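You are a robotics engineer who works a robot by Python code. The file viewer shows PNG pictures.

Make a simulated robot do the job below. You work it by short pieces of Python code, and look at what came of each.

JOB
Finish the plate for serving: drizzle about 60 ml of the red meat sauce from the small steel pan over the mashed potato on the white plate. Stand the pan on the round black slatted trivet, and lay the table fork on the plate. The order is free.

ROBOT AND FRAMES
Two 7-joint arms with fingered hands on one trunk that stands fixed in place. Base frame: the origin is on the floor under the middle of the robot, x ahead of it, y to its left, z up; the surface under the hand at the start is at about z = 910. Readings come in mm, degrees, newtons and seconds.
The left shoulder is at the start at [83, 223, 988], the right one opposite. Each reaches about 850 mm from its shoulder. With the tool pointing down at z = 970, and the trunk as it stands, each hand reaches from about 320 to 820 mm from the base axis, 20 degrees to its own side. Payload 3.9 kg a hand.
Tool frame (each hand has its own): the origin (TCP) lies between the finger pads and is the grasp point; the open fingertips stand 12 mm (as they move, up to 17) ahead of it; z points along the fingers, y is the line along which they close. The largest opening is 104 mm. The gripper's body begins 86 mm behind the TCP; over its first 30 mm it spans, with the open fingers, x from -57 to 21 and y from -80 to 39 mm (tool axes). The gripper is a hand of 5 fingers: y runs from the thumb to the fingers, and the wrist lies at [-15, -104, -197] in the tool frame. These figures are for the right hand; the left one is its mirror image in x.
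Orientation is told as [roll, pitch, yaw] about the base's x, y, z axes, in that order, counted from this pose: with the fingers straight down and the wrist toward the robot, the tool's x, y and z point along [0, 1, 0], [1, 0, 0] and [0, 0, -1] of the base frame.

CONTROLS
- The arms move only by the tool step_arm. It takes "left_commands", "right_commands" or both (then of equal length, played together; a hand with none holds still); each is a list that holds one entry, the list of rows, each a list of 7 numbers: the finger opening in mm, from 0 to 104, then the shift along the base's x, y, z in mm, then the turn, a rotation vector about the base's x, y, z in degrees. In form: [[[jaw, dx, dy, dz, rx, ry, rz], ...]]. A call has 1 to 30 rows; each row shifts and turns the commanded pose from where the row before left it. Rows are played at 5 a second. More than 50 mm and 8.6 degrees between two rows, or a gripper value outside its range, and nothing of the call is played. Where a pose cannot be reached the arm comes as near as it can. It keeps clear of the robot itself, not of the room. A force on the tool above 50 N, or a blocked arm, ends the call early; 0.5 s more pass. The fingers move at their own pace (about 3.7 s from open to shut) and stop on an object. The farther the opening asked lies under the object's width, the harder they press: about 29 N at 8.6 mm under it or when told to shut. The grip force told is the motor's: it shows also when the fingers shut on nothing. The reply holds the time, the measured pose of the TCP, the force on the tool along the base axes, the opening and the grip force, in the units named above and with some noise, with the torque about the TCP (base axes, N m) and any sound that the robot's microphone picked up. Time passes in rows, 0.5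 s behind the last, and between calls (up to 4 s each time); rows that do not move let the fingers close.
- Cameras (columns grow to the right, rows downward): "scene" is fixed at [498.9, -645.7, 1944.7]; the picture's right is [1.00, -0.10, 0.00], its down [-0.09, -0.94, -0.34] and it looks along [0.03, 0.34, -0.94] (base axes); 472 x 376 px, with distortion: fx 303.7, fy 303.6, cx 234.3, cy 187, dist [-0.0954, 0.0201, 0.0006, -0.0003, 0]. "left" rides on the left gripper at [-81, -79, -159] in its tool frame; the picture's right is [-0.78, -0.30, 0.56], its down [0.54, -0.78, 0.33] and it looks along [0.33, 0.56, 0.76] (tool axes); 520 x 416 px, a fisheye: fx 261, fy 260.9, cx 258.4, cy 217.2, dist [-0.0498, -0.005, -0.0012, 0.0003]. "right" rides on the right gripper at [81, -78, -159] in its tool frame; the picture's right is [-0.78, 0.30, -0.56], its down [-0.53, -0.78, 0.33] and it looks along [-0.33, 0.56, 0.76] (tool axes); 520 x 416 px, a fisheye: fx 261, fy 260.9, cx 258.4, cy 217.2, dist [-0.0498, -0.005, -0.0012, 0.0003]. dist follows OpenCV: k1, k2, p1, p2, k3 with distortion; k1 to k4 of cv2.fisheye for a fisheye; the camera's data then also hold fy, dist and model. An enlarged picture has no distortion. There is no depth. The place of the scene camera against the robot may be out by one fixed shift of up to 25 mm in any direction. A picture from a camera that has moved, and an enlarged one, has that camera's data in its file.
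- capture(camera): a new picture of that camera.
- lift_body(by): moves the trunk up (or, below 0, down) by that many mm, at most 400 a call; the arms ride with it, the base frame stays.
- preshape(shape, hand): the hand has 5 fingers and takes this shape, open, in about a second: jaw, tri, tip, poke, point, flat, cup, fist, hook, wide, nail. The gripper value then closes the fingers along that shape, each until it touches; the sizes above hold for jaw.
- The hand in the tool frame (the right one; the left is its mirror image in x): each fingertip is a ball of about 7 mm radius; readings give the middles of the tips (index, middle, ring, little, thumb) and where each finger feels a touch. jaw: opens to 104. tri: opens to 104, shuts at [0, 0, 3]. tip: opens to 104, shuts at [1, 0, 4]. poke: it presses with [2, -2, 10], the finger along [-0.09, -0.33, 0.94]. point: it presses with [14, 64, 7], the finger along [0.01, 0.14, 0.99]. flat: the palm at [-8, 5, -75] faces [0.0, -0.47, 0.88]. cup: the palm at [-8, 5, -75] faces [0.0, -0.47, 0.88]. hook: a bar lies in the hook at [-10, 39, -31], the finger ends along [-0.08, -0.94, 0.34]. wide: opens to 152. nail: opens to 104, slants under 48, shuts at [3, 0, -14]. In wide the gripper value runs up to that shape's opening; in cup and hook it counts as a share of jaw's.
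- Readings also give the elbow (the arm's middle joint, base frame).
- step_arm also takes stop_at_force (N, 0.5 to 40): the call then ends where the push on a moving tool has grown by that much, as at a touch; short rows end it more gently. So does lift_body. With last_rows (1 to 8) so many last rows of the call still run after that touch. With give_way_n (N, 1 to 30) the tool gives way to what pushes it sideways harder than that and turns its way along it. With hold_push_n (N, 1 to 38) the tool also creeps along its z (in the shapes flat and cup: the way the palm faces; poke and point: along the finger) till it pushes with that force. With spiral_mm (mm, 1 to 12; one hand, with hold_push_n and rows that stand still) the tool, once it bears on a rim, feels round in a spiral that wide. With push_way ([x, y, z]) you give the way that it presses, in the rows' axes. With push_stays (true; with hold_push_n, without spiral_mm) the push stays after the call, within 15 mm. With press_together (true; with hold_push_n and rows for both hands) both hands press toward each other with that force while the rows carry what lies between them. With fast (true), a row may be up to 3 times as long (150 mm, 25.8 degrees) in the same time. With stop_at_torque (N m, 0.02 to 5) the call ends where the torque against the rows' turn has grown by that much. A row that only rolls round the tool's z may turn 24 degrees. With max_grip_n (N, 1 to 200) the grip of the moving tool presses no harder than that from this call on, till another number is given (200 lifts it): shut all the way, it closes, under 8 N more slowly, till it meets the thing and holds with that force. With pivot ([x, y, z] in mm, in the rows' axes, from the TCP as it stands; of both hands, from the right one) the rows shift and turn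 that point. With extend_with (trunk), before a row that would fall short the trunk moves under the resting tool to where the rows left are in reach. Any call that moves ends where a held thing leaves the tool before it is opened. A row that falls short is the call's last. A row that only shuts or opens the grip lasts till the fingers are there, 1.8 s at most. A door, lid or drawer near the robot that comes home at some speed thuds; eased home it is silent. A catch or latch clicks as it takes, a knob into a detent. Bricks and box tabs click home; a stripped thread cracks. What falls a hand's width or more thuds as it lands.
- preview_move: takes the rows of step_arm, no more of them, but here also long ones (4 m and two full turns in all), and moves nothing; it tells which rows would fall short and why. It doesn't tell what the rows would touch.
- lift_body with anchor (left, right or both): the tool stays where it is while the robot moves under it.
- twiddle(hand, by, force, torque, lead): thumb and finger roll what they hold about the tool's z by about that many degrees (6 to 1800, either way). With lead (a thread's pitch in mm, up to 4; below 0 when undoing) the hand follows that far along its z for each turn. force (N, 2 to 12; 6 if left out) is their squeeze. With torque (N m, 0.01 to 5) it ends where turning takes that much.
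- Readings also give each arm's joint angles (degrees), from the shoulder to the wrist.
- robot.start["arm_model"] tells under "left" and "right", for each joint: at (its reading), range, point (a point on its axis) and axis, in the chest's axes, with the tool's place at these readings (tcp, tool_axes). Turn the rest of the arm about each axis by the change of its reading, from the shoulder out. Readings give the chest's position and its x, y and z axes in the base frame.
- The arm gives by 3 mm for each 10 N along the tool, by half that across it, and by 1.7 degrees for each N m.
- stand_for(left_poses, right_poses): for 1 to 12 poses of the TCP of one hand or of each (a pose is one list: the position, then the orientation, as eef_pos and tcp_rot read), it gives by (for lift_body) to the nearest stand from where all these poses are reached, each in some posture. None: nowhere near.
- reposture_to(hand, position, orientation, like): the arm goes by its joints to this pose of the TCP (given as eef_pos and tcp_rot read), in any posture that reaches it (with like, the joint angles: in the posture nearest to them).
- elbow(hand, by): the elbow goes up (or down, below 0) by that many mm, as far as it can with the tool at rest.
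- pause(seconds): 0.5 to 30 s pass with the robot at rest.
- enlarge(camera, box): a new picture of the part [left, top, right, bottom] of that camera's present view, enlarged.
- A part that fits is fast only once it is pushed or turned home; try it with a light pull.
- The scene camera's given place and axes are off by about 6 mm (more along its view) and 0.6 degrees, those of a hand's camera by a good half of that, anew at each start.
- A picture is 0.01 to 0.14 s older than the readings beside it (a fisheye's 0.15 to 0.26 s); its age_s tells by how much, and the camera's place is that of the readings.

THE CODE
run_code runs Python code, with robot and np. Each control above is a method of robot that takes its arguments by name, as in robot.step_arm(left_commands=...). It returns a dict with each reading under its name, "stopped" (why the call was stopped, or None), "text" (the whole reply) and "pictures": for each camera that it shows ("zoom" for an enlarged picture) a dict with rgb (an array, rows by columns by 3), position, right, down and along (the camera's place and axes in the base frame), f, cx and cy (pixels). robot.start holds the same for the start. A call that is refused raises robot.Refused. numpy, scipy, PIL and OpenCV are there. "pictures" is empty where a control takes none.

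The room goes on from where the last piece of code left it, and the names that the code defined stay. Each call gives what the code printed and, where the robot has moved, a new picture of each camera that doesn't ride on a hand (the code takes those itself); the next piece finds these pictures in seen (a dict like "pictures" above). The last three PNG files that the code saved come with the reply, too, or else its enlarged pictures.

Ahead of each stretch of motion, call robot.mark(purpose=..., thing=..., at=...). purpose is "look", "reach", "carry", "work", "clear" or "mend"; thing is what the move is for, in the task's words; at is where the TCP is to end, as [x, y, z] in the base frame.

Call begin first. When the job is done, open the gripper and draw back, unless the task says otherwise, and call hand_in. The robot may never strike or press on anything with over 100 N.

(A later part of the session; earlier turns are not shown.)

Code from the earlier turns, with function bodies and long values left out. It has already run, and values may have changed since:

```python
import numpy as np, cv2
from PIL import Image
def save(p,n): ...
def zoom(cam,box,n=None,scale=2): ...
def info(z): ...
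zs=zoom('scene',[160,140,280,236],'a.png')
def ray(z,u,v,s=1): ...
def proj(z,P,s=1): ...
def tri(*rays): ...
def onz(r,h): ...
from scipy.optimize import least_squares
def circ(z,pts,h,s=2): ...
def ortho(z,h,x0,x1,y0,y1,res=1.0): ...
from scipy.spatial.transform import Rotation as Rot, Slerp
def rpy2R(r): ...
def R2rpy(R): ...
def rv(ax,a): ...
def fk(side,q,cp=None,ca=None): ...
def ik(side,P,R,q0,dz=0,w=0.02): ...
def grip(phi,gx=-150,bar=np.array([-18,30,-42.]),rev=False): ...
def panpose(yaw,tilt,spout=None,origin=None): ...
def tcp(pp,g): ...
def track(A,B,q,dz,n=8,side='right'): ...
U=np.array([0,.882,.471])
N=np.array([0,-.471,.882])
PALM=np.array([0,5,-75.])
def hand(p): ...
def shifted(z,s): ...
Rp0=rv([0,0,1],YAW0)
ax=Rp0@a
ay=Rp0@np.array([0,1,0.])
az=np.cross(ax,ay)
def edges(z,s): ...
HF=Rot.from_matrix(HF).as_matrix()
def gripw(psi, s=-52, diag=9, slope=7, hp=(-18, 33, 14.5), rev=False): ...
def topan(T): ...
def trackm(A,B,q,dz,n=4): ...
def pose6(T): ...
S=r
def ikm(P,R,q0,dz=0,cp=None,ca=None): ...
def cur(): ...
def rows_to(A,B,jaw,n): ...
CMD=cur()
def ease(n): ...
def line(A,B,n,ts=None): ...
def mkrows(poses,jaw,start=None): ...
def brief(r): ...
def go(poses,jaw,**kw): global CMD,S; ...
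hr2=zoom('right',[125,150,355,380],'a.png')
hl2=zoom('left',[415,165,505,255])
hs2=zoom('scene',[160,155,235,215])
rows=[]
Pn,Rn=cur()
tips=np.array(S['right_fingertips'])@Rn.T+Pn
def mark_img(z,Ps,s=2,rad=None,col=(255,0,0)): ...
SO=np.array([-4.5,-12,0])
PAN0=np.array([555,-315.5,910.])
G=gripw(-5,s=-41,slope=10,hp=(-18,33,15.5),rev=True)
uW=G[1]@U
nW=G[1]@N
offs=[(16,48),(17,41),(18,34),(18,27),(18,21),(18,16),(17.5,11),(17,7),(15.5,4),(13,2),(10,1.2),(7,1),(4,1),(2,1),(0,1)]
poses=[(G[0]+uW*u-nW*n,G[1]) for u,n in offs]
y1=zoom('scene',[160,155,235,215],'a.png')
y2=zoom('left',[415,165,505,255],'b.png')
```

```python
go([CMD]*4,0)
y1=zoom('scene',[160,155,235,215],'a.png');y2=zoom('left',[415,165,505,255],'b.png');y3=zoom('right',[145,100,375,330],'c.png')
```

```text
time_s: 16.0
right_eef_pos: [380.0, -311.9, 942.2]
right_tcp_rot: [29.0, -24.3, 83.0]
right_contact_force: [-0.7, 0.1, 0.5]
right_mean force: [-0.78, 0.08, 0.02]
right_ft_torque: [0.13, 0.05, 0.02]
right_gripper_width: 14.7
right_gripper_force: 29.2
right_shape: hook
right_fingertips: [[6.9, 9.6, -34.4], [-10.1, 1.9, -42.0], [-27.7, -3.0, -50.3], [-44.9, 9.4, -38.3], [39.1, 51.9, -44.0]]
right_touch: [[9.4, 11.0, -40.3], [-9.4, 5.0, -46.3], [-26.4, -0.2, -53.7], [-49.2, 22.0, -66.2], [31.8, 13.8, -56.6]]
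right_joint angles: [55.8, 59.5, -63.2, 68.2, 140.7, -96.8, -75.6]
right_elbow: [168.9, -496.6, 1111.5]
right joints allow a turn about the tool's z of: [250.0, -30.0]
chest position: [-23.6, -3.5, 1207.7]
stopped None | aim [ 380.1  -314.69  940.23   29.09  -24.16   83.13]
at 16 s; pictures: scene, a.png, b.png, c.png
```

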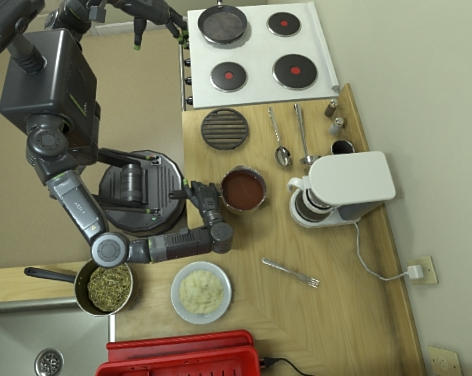

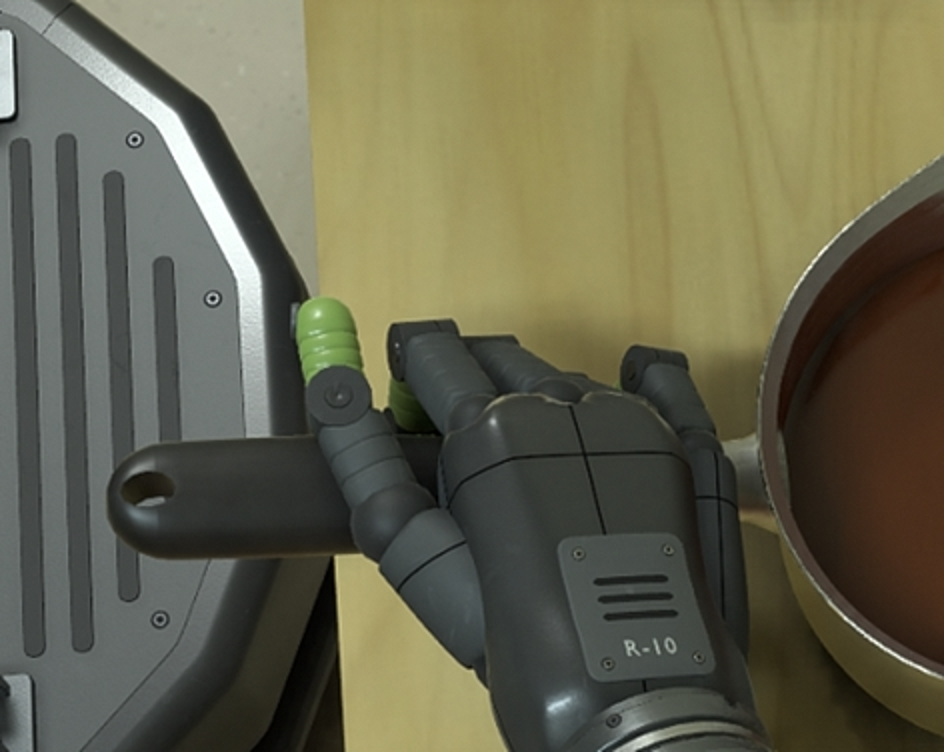

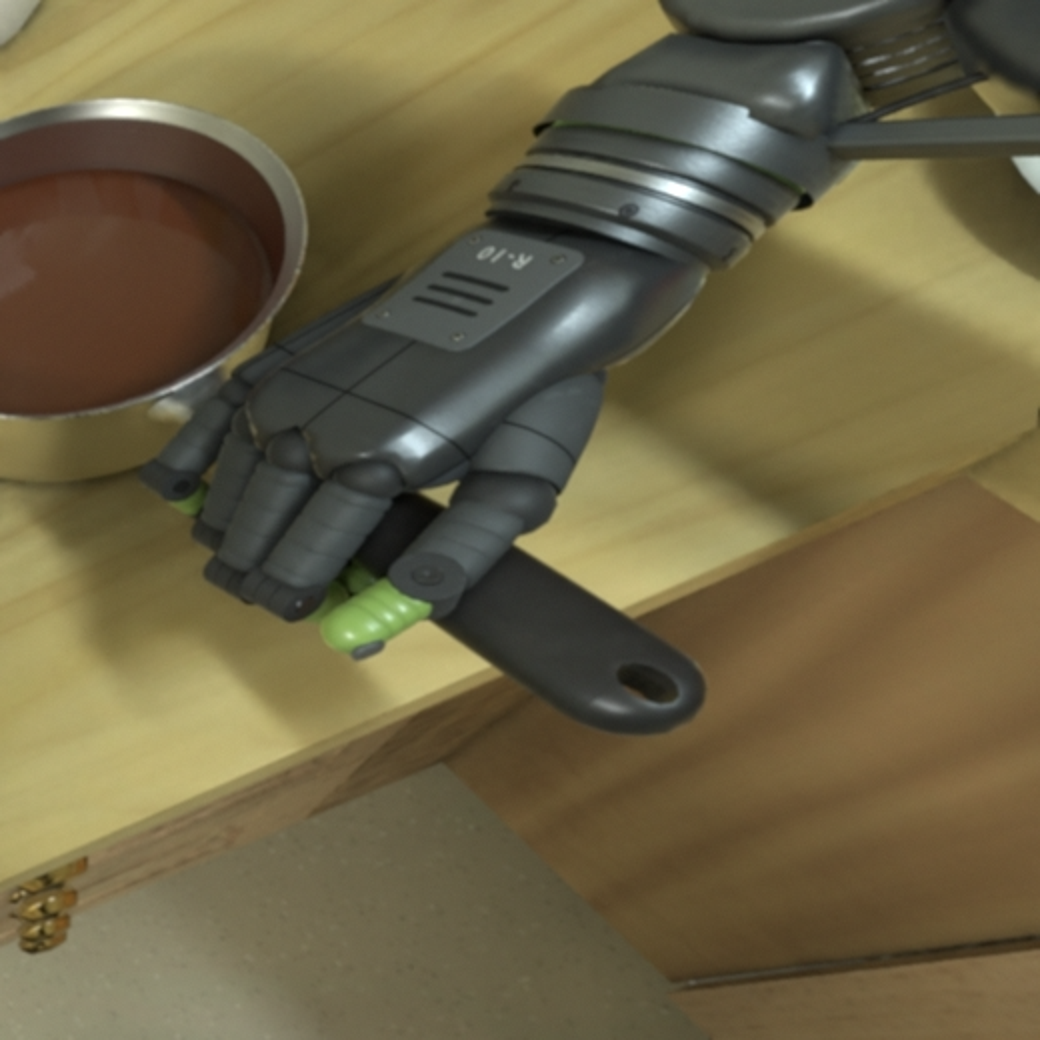

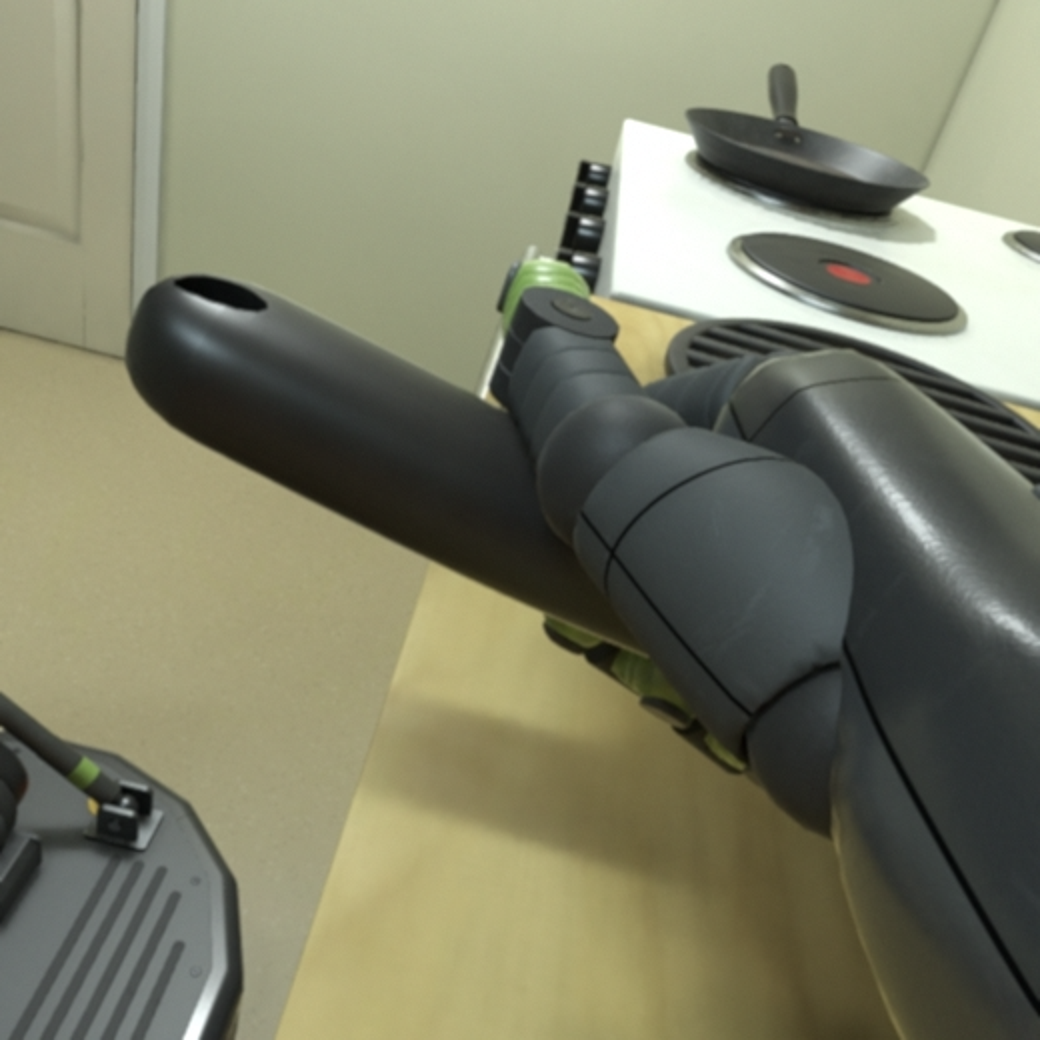

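```python
ref_s=zoom('scene',[205,158,280,218]);ref_r=y3;ref_l=zoom('left',[380,125,460,205]);Tgrip=cur()
robot.mark(purpose='carry',thing='small steel pan',at=[225,-530,1020])
piv=np.array([430,-320,975.])
def about(T,Rw,piv,shift=(0,0,0)): return piv+Rw@(T[0]-piv)+np.array(shift,float),Rw@T[1]
T1=about(CMD,rv([0,1,0],-3),piv,[0,0,22])
go(line(CMD,T1,7),0)
y1=zoom('scene',[160,140,280,236],'a.png');y2=zoom('left',[380,125,500,255],'b.png');y3=zoom('right',[145,100,375,330],'c.png')
```

```text
time_s: 17.9
right_eef_pos: [381.0, -313.1, 961.8]
right_tcp_rot: [27.5, -24.4, 83.6]
right_contact_force: [-0.5, -0.6, -9.8]
right_ft_torque: [0.12, 1.42, -0.01]
right_gripper_width: 10.0
right_gripper_force: 29.0
right_shape: hook
right_fingertips: [[6.9, 1.9, -38.9], [-9.9, -3.0, -44.4], [-25.9, -9.6, -56.0], [-45.4, 4.9, -43.8], [46.0, 51.6, -44.0]]
right_touch: [[8.1, 3.1, -42.9], [-9.7, 0.0, -48.6], [-26.3, -4.7, -55.0], [-43.0, 5.6, -48.9], [27.8, 2.9, -63.8]]
right_joint angles: [58.8, 61.6, -64.7, 70.9, 142.4, -96.1, -74.5]
right_elbow: [165.5, -504.5, 1120.6]
right joints allow a turn about the tool's z of: [260.0, -30.0]
chest position: [-21.7, -3.2, 1207.9]
stopped None | aim [ 381.99 -314.69  959.67   25.82  -24.48   84.48]
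at 18 s; pictures: scene, a.png, b.png, c.png
```

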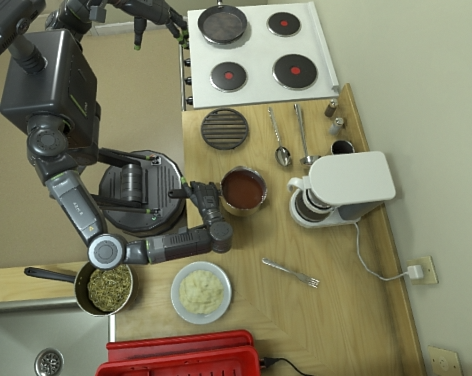

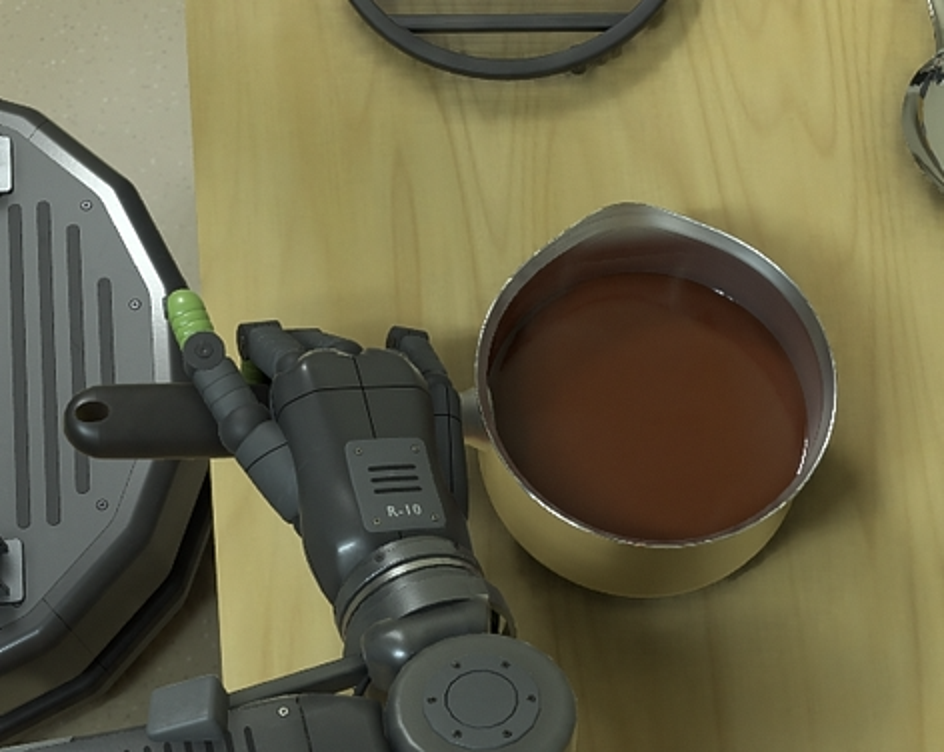

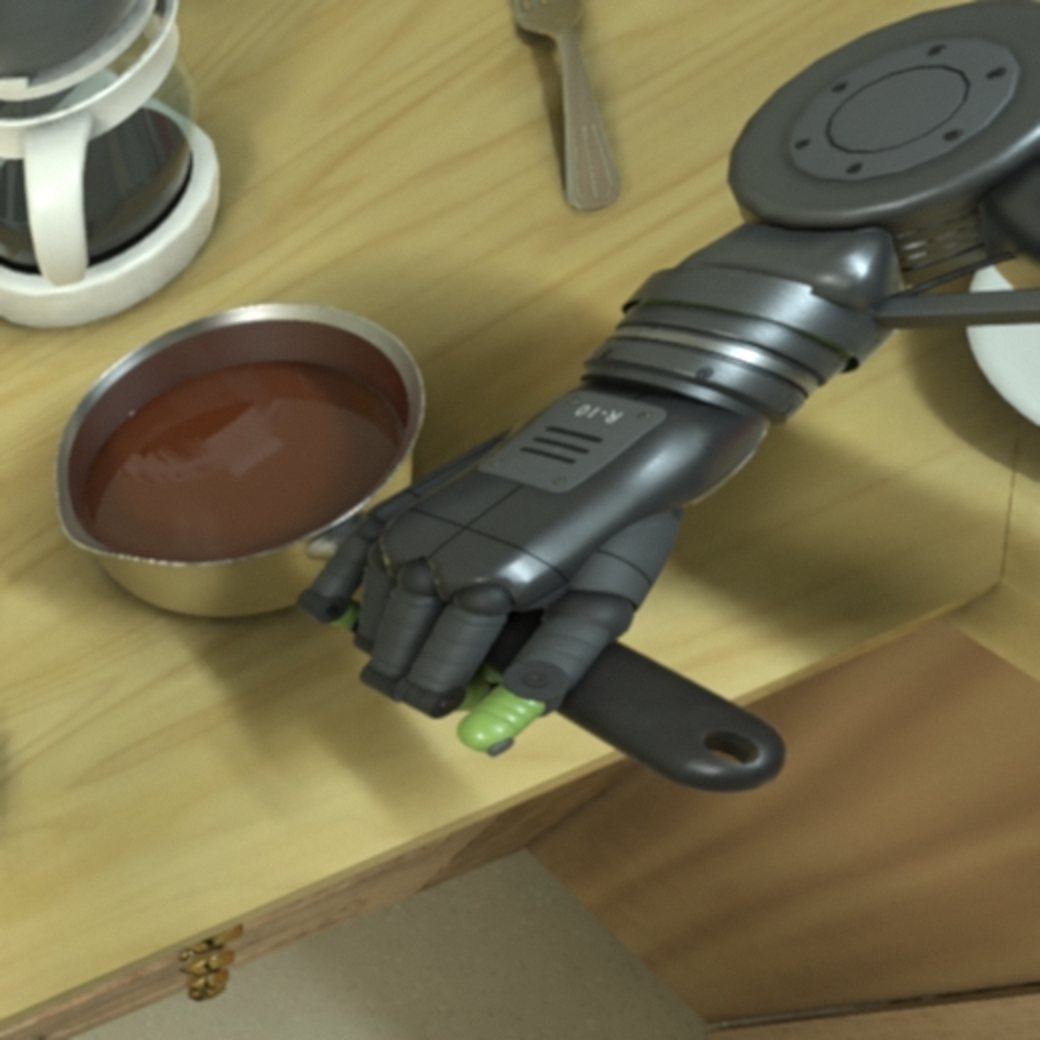

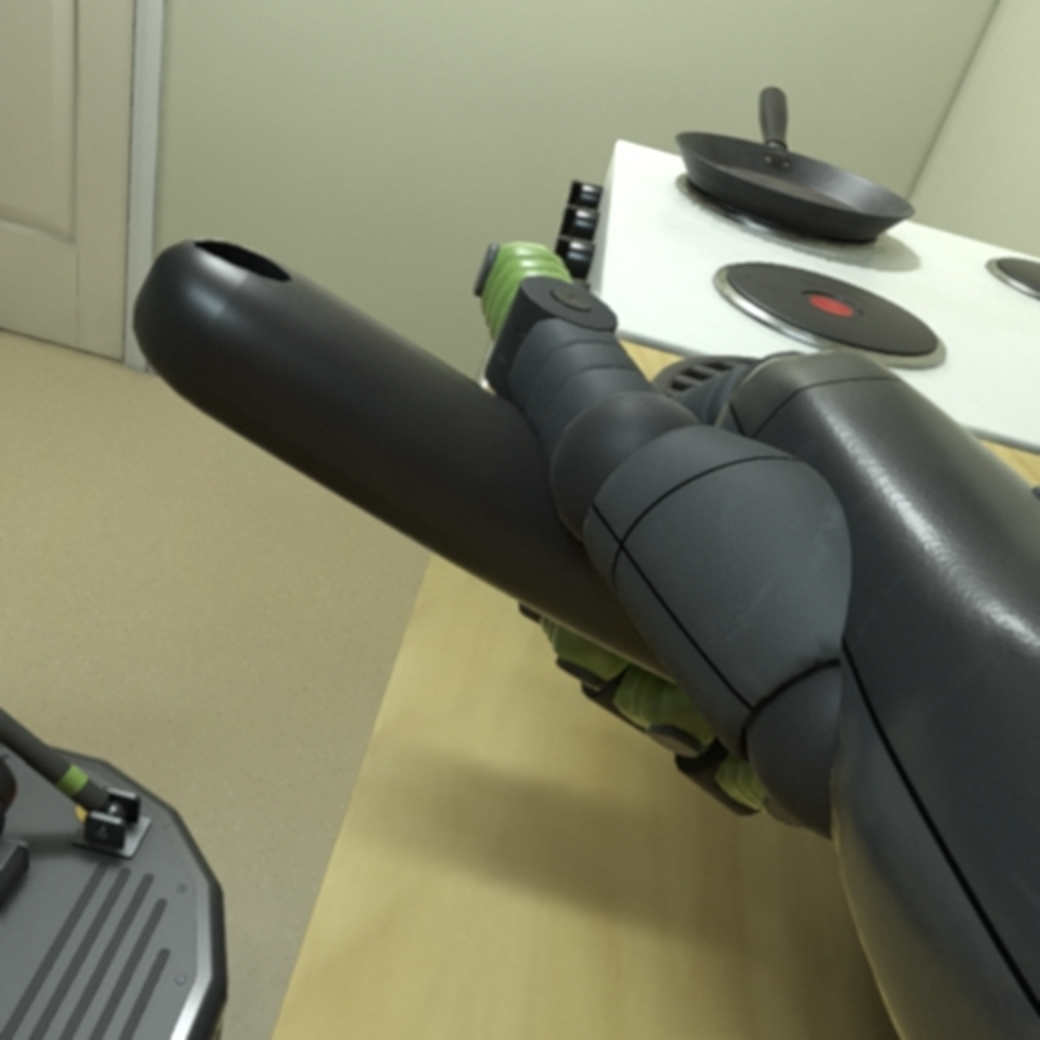

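```python
from scipy.ndimage import gaussian_filter, map_coordinates, gaussian_filter1d
HP=75.
def yel(z):
    im=gaussian_filter(z['rgb'].astype(float),(0.8,0.8,0));return (im[...,1]-im[...,2])/(im[...,1]+im[...,2]+20)
def rim_edges(z,pose,angs,rad,win=7):
    Y=yel(z);out=[]
    for t,r0 in zip(angs,rad):
        rr=np.arange(r0-win,r0+win,0.1);P=pose[0]+np.c_[rr*np.cos(t),rr*np.sin(t),np.full(len(rr),HP)]@pose[1].T
        uv=proj(z,P);p=map_coordinates(Y,[uv[:,1],uv[:,0]],order=1,mode='nearest');d=gaussian_filter1d(p,4,order=1);i=np.argmax(d)
        out.append([*uv[i],rr[i],d[i]*10])
    return np.array(out)
zsS=shifted(zs,SO);angs=np.radians(np.arange(-180,180,3.))
c=circ(zsS,[(468,370),(826,375),(650,544),(520,492),(780,488),(805,295),(488,295)],985);print(c)
pose0=(np.array([c[0],c[1],910.]),Rp0)
E=rim_edges(zsS,pose0,angs,np.full(len(angs),80.),9);print(np.c_[np.degrees(angs),E[:,2:]][::2].T)
now_s=zoom('scene',[205,158,280,218]);now_l=zoom('left',[380,125,460,205])
Image.fromarray(np.hstack([ref_s['rgb'],now_s['rgb']])).resize((1888,752),Image.BICUBIC).save('a.png')
Image.fromarray(np.hstack([ref_l['rgb'],now_l['rgb']])).resize((1560,780),Image.BICUBIC).save('b.png')
```

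```text
[ 554.4 -316.1   77.4    0.2]
[[-180.   -174.   -168.   -162.   -156.   -150.   -144.   -138.   -132.   -126.   -120.   -114.   -108.   -102.    -96.    -90.    -84.    -78.
   -72.    -66.    -60.    -54.    -48.    -42.    -36.    -30.    -24.    -18.    -12.     -6.      0.      6.     12.     18.     24.     30.
    36.     42.     48.     54.     60.     66.     72.     78.     84.     90.     96.    102.    108.    114.    120.    126.    132.    138.
   144.    150.    156.    162.    168.    174.  ]
 [  81.7    83.2    81.7    78.3    78.3    78.2    78.4    78.8    78.9    78.9    78.9    78.7    78.6    78.5    78.4    78.2    78.     78.1
    78.     77.8    78.1    78.2    78.2    78.5    78.4    78.3    78.1    77.9    77.6    77.3    77.6    77.6    77.6    77.6    77.7    77.5
    77.7    77.8    78.     78.     78.4    79.1    80.5    82.6    84.6    84.3    83.2    83.7    81.6    80.     79.3    78.8    78.9    78.8
    78.8    78.5    77.5    76.8    78.     77.  ]
 [   0.01    0.01    0.03    0.03    0.04    0.05    0.05    0.07    0.08    0.08    0.08    0.08    0.08    0.07    0.06    0.05    0.06    0.06
     0.06    0.07    0.07    0.09    0.1     0.09    0.1     0.1     0.09    0.07    0.06    0.05    0.04    0.04    0.03    0.04    0.04    0.05
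     0.06    0.06    0.07    0.07    0.06    0.06    0.07    0.06    0.04    0.03    0.02    0.02    0.03    0.03    0.04    0.04    0.04    0.04
     0.04    0.03    0.03    0.03    0.02    0.02]]
at 18 s; pictures: a.png, b.png
```

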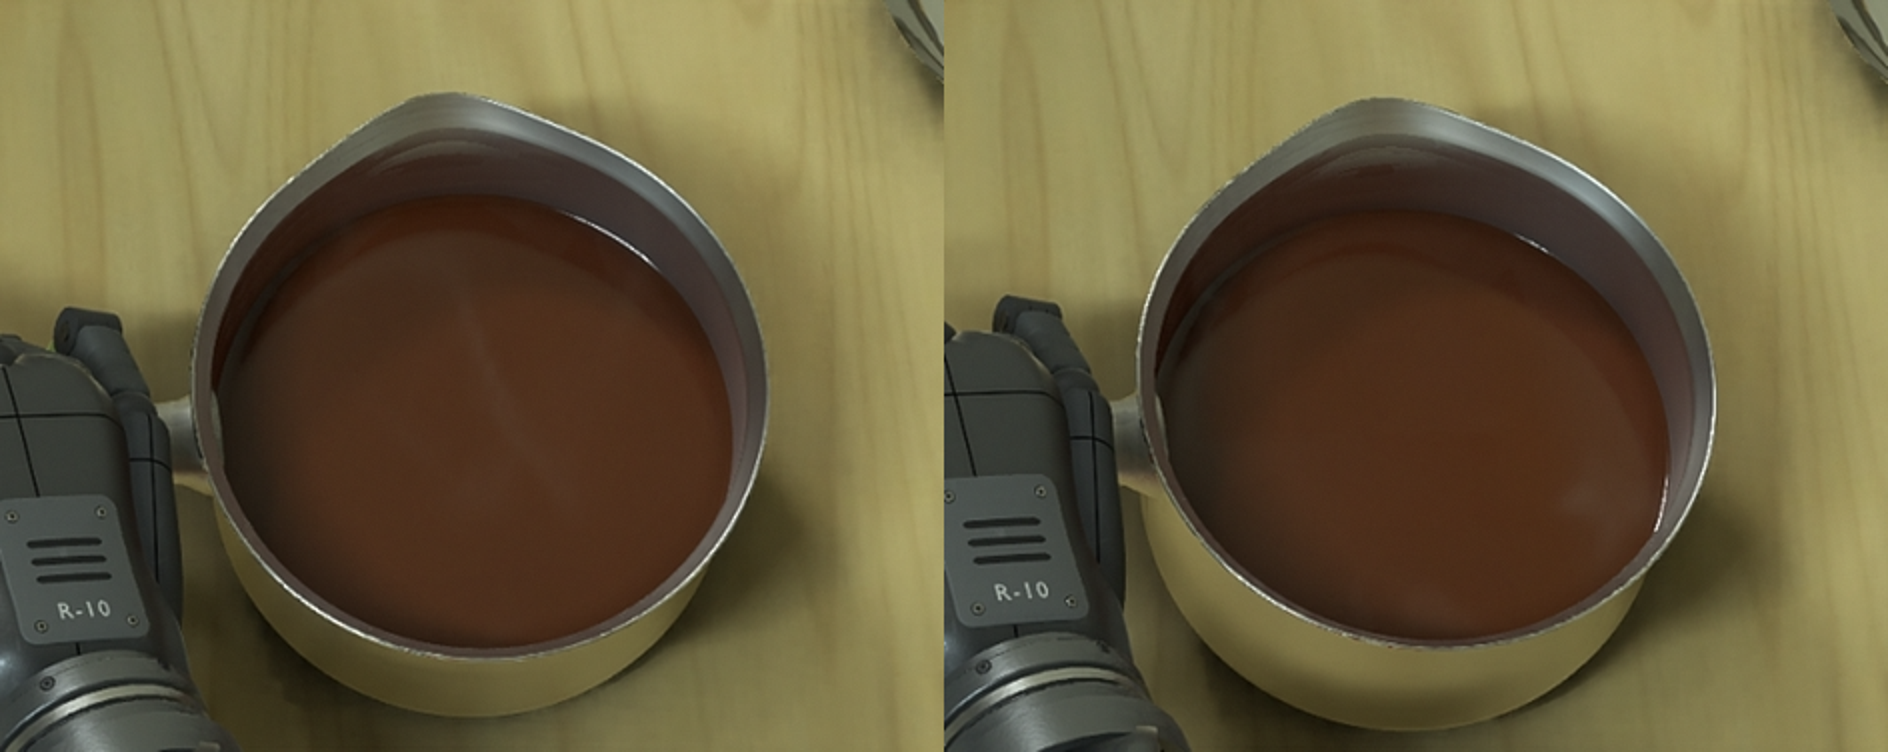

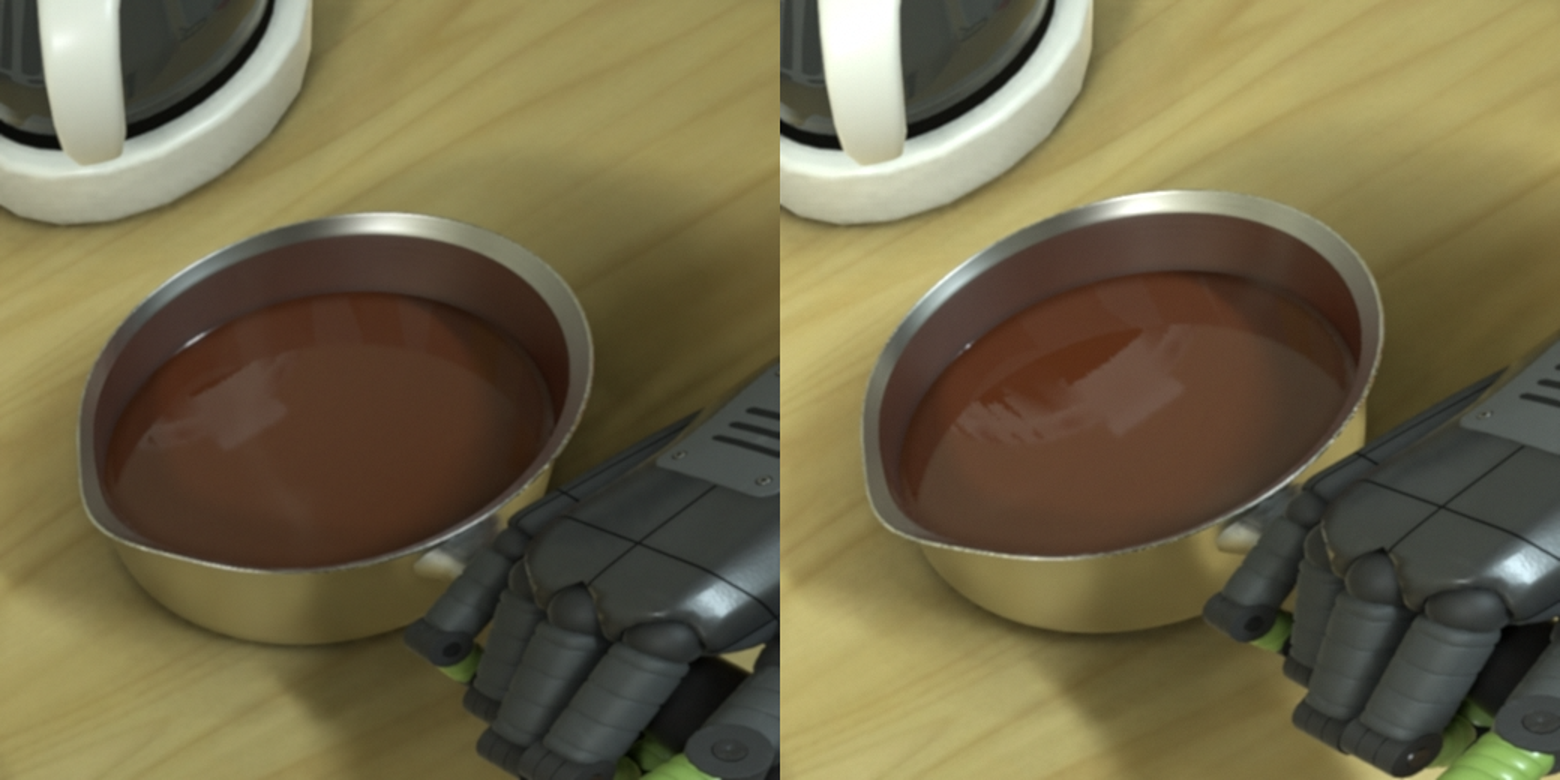

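```python
def rimr(t): d=(np.degrees(t)-91+180)%360-180;return 78+7*np.exp(-(d/18)**2)
tt=np.radians(np.arange(-180,180,0.25))
def ring(pose,r,h): return pose[0]+np.c_[r*np.cos(tt),r*np.sin(tt),np.full(len(tt),h)]@pose[1].T
def x2pose(x): return np.array(x[:3]),Rot.from_euler('xyz',x[3:6],degrees=True).as_matrix()
def cdist(z,P,uv):
    C=proj(z,P);D=np.linalg.norm(uv[:,None]-C[None],axis=2);i=D.argmin(1);T=C[(i+1)%len(C)]-C[i-1];T/=np.linalg.norm(T,axis=1)[:,None]
    e=uv-C[i];return e[:,0]*T[:,1]-e[:,1]*T[:,0]
def fitpan(views,x0,extra=(),fix=None,its=4,win=(8,5,3,3)):
    x=np.array(x0,float)
    for it in range(its):
        Es=[]
        for z,an in views:
            an=np.radians(an);E=rim_edges(z,x2pose(x),an,rimr(an),win[it]);Es.append((z,E[E[:,3]>0.02,:2]))
        def f(x):
            p=x2pose(x);res=[cdist(z,ring(p,rimr(tt),HP),uv) for z,uv in Es]
            res+=[2*cdist(z,ring(p,rr,hh),uv) for z,uv,rr,hh in extra]
            if fix: res.append(np.array([w*(x[i]-v) for i,(v,w) in fix.items()]))
            return np.concatenate(res)
        s=least_squares(f,x,loss='soft_l1',f_scale=1.0,diff_step=None);x=s.x
    return x,np.median(np.abs(s.fun))
an_s=np.arange(-150,160,3.);an_l=np.arange(-140,150,3.)
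xr,e=fitpan([(shifted(ref_s,SO),an_s)],[558,-320,910,0,0,1],fix={2:(910,100),3:(0,100),4:(0,100)});print(xr,e)
xl,e=fitpan([(ref_l,an_l)],[558,-318,910,0,0,1],fix={2:(910,100),3:(0,100),4:(0,100)});print(xl,e)
LO=xr[:3]-xl[:3]
print(fitpan([(shifted(ref_s,SO),an_s),(shifted(ref_l,LO),an_l)],xr))
xn,e=fitpan([(shifted(now_s,SO),an_s),(shifted(now_l,LO),an_l)],xr+[-2,-8,10,-5,3,0]);print(xn,e)
def overlay(z,pose,s=2):
    im=cv2.resize(z['rgb'],None,fx=s,fy=s,interpolation=cv2.INTER_CUBIC)
    for P,c in ((ring(pose,rimr(tt),HP),(255,0,0)),(ring(pose,73,2),(0,0,255))):
        for u,v in proj(z,P[::12],s): cv2.circle(im,(int(round(u)),int(round(v))),1,c,-1)
    return im
Image.fromarray(np.hstack([overlay(shifted(ref_s,SO),x2pose(xr)),overlay(shifted(now_s,SO),x2pose(xn))])).save('a.png')
Image.fromarray(np.hstack([overlay(shifted(ref_l,LO),x2pose(xr)),overlay(shifted(now_l,LO),x2pose(xn))])).resize((1560,780)).save('b.png')
print('lowest',ring(x2pose(xn),70,0)[:,2].min())
```

```text
[ 556.75 -320.61  910.     -0.      0.      2.  ] 0.3725497782994077
[ 551.69 -317.77  910.      0.      0.      1.21] 1.5809858018124232
(array([ 554.75, -319.81,  910.98,    1.09,    1.83,    1.64]), np.float64(0.8528947207577676))
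[ 549.84 -327.69  917.98   -3.93    6.51    3.15] 0.8985356118904683
lowest 908.7220368730535
at 18 s; pictures: a.png, b.png
```

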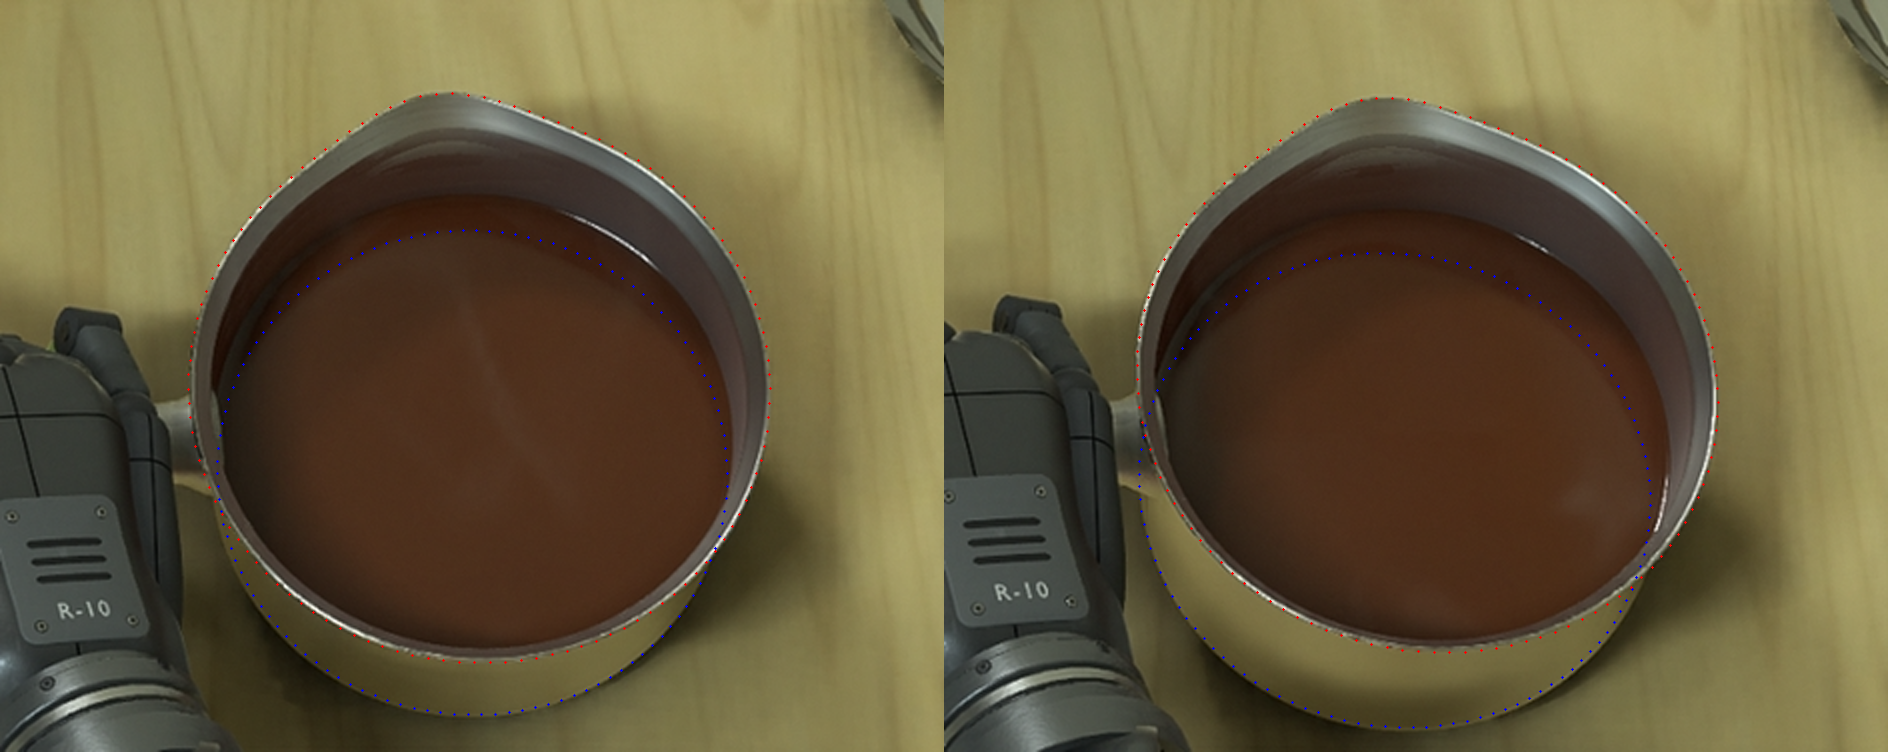

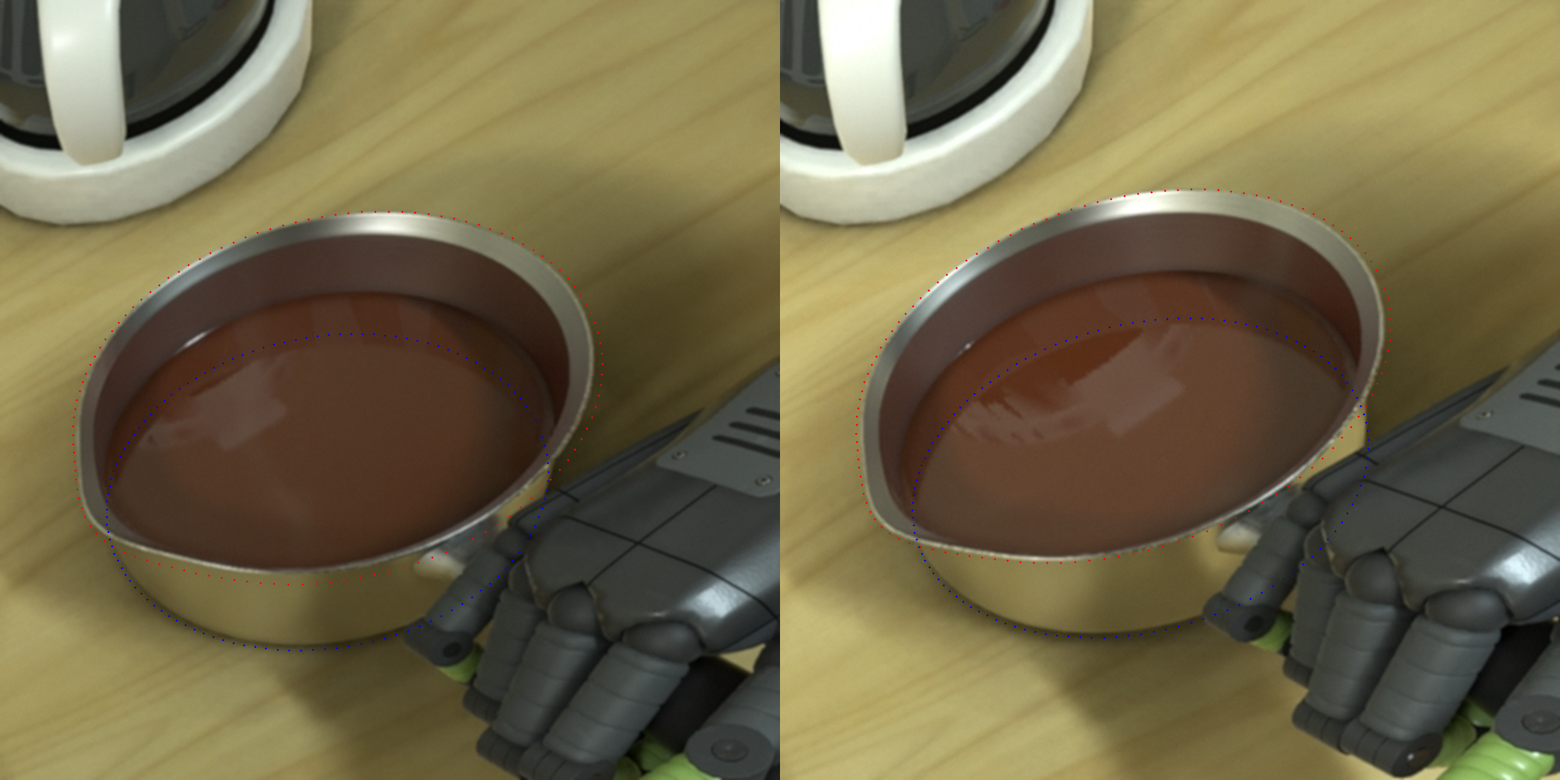

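```python
def rimr(t): d=(np.degrees(t)-91+180)%360-180;return 77+7.5*np.exp(-(d/18)**2)
piv=np.array([520,-325,960.])
T1=about(CMD,rv([0,1,0],-5.5)@rv([1,0,0],2),piv,[-5,-5,60])
go(line(CMD,T1,10)+[T1]*3,0)
now_s=zoom('scene',[200,150,280,214]);now_l=zoom('left',[380,115,475,210]);y3=zoom('right',[145,100,375,330],'c.png')
xn,e=fitpan([(shifted(now_s,SO),an_s),(shifted(now_l,[4,-2.5,0]),an_l)],[549,-331,980,-3,0,3],win=(12,8,5,3));print(xn,e)
Image.fromarray(overlay(shifted(now_s,SO),x2pose(xn))).save('a.png');Image.fromarray(overlay(shifted(now_l,[4,-2.5,0]),x2pose(xn))).save('b.png')
```

```text
time_s: 21.1
right_eef_pos: [376.7, -318.3, 1008.9]
right_tcp_rot: [20.0, -27.0, 86.9]
right_contact_force: [-0.4, -0.3, -9.8]
right_mean force: [0.07, 0.08, -9.17]
right_ft_torque: [0.19, 1.41, 0.03]
right_gripper_width: 7.6
right_gripper_force: 28.9
right_shape: hook
right_fingertips: [[7.3, 0.1, -39.0], [-9.6, -5.8, -45.9], [-26.2, -13.2, -61.1], [-43.2, -1.3, -47.5], [46.0, 51.6, -44.0]]
right_touch: [[7.1, 1.0, -44.1], [-9.4, -3.3, -49.1], [-26.2, -8.8, -59.7], [-43.7, 1.0, -52.4], [28.4, 2.9, -63.4]]
right_joint angles: [59.8, 66.7, -60.2, 77.6, 144.5, -94.8, -74.9]
right_elbow: [143.8, -518.0, 1139.9]
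right joints allow a turn about the tool's z of: [260.0, -30.0]
chest position: [-21.9, -3.3, 1207.9]
stopped None | aim [ 377.62 -319.69 1006.8    19.89  -26.88   87.14]
[ 552.02 -341.68  988.74   -3.06   -2.55    1.98] 0.7718708942665778
at 21 s; pictures: scene, c.png, a.png, b.png
```

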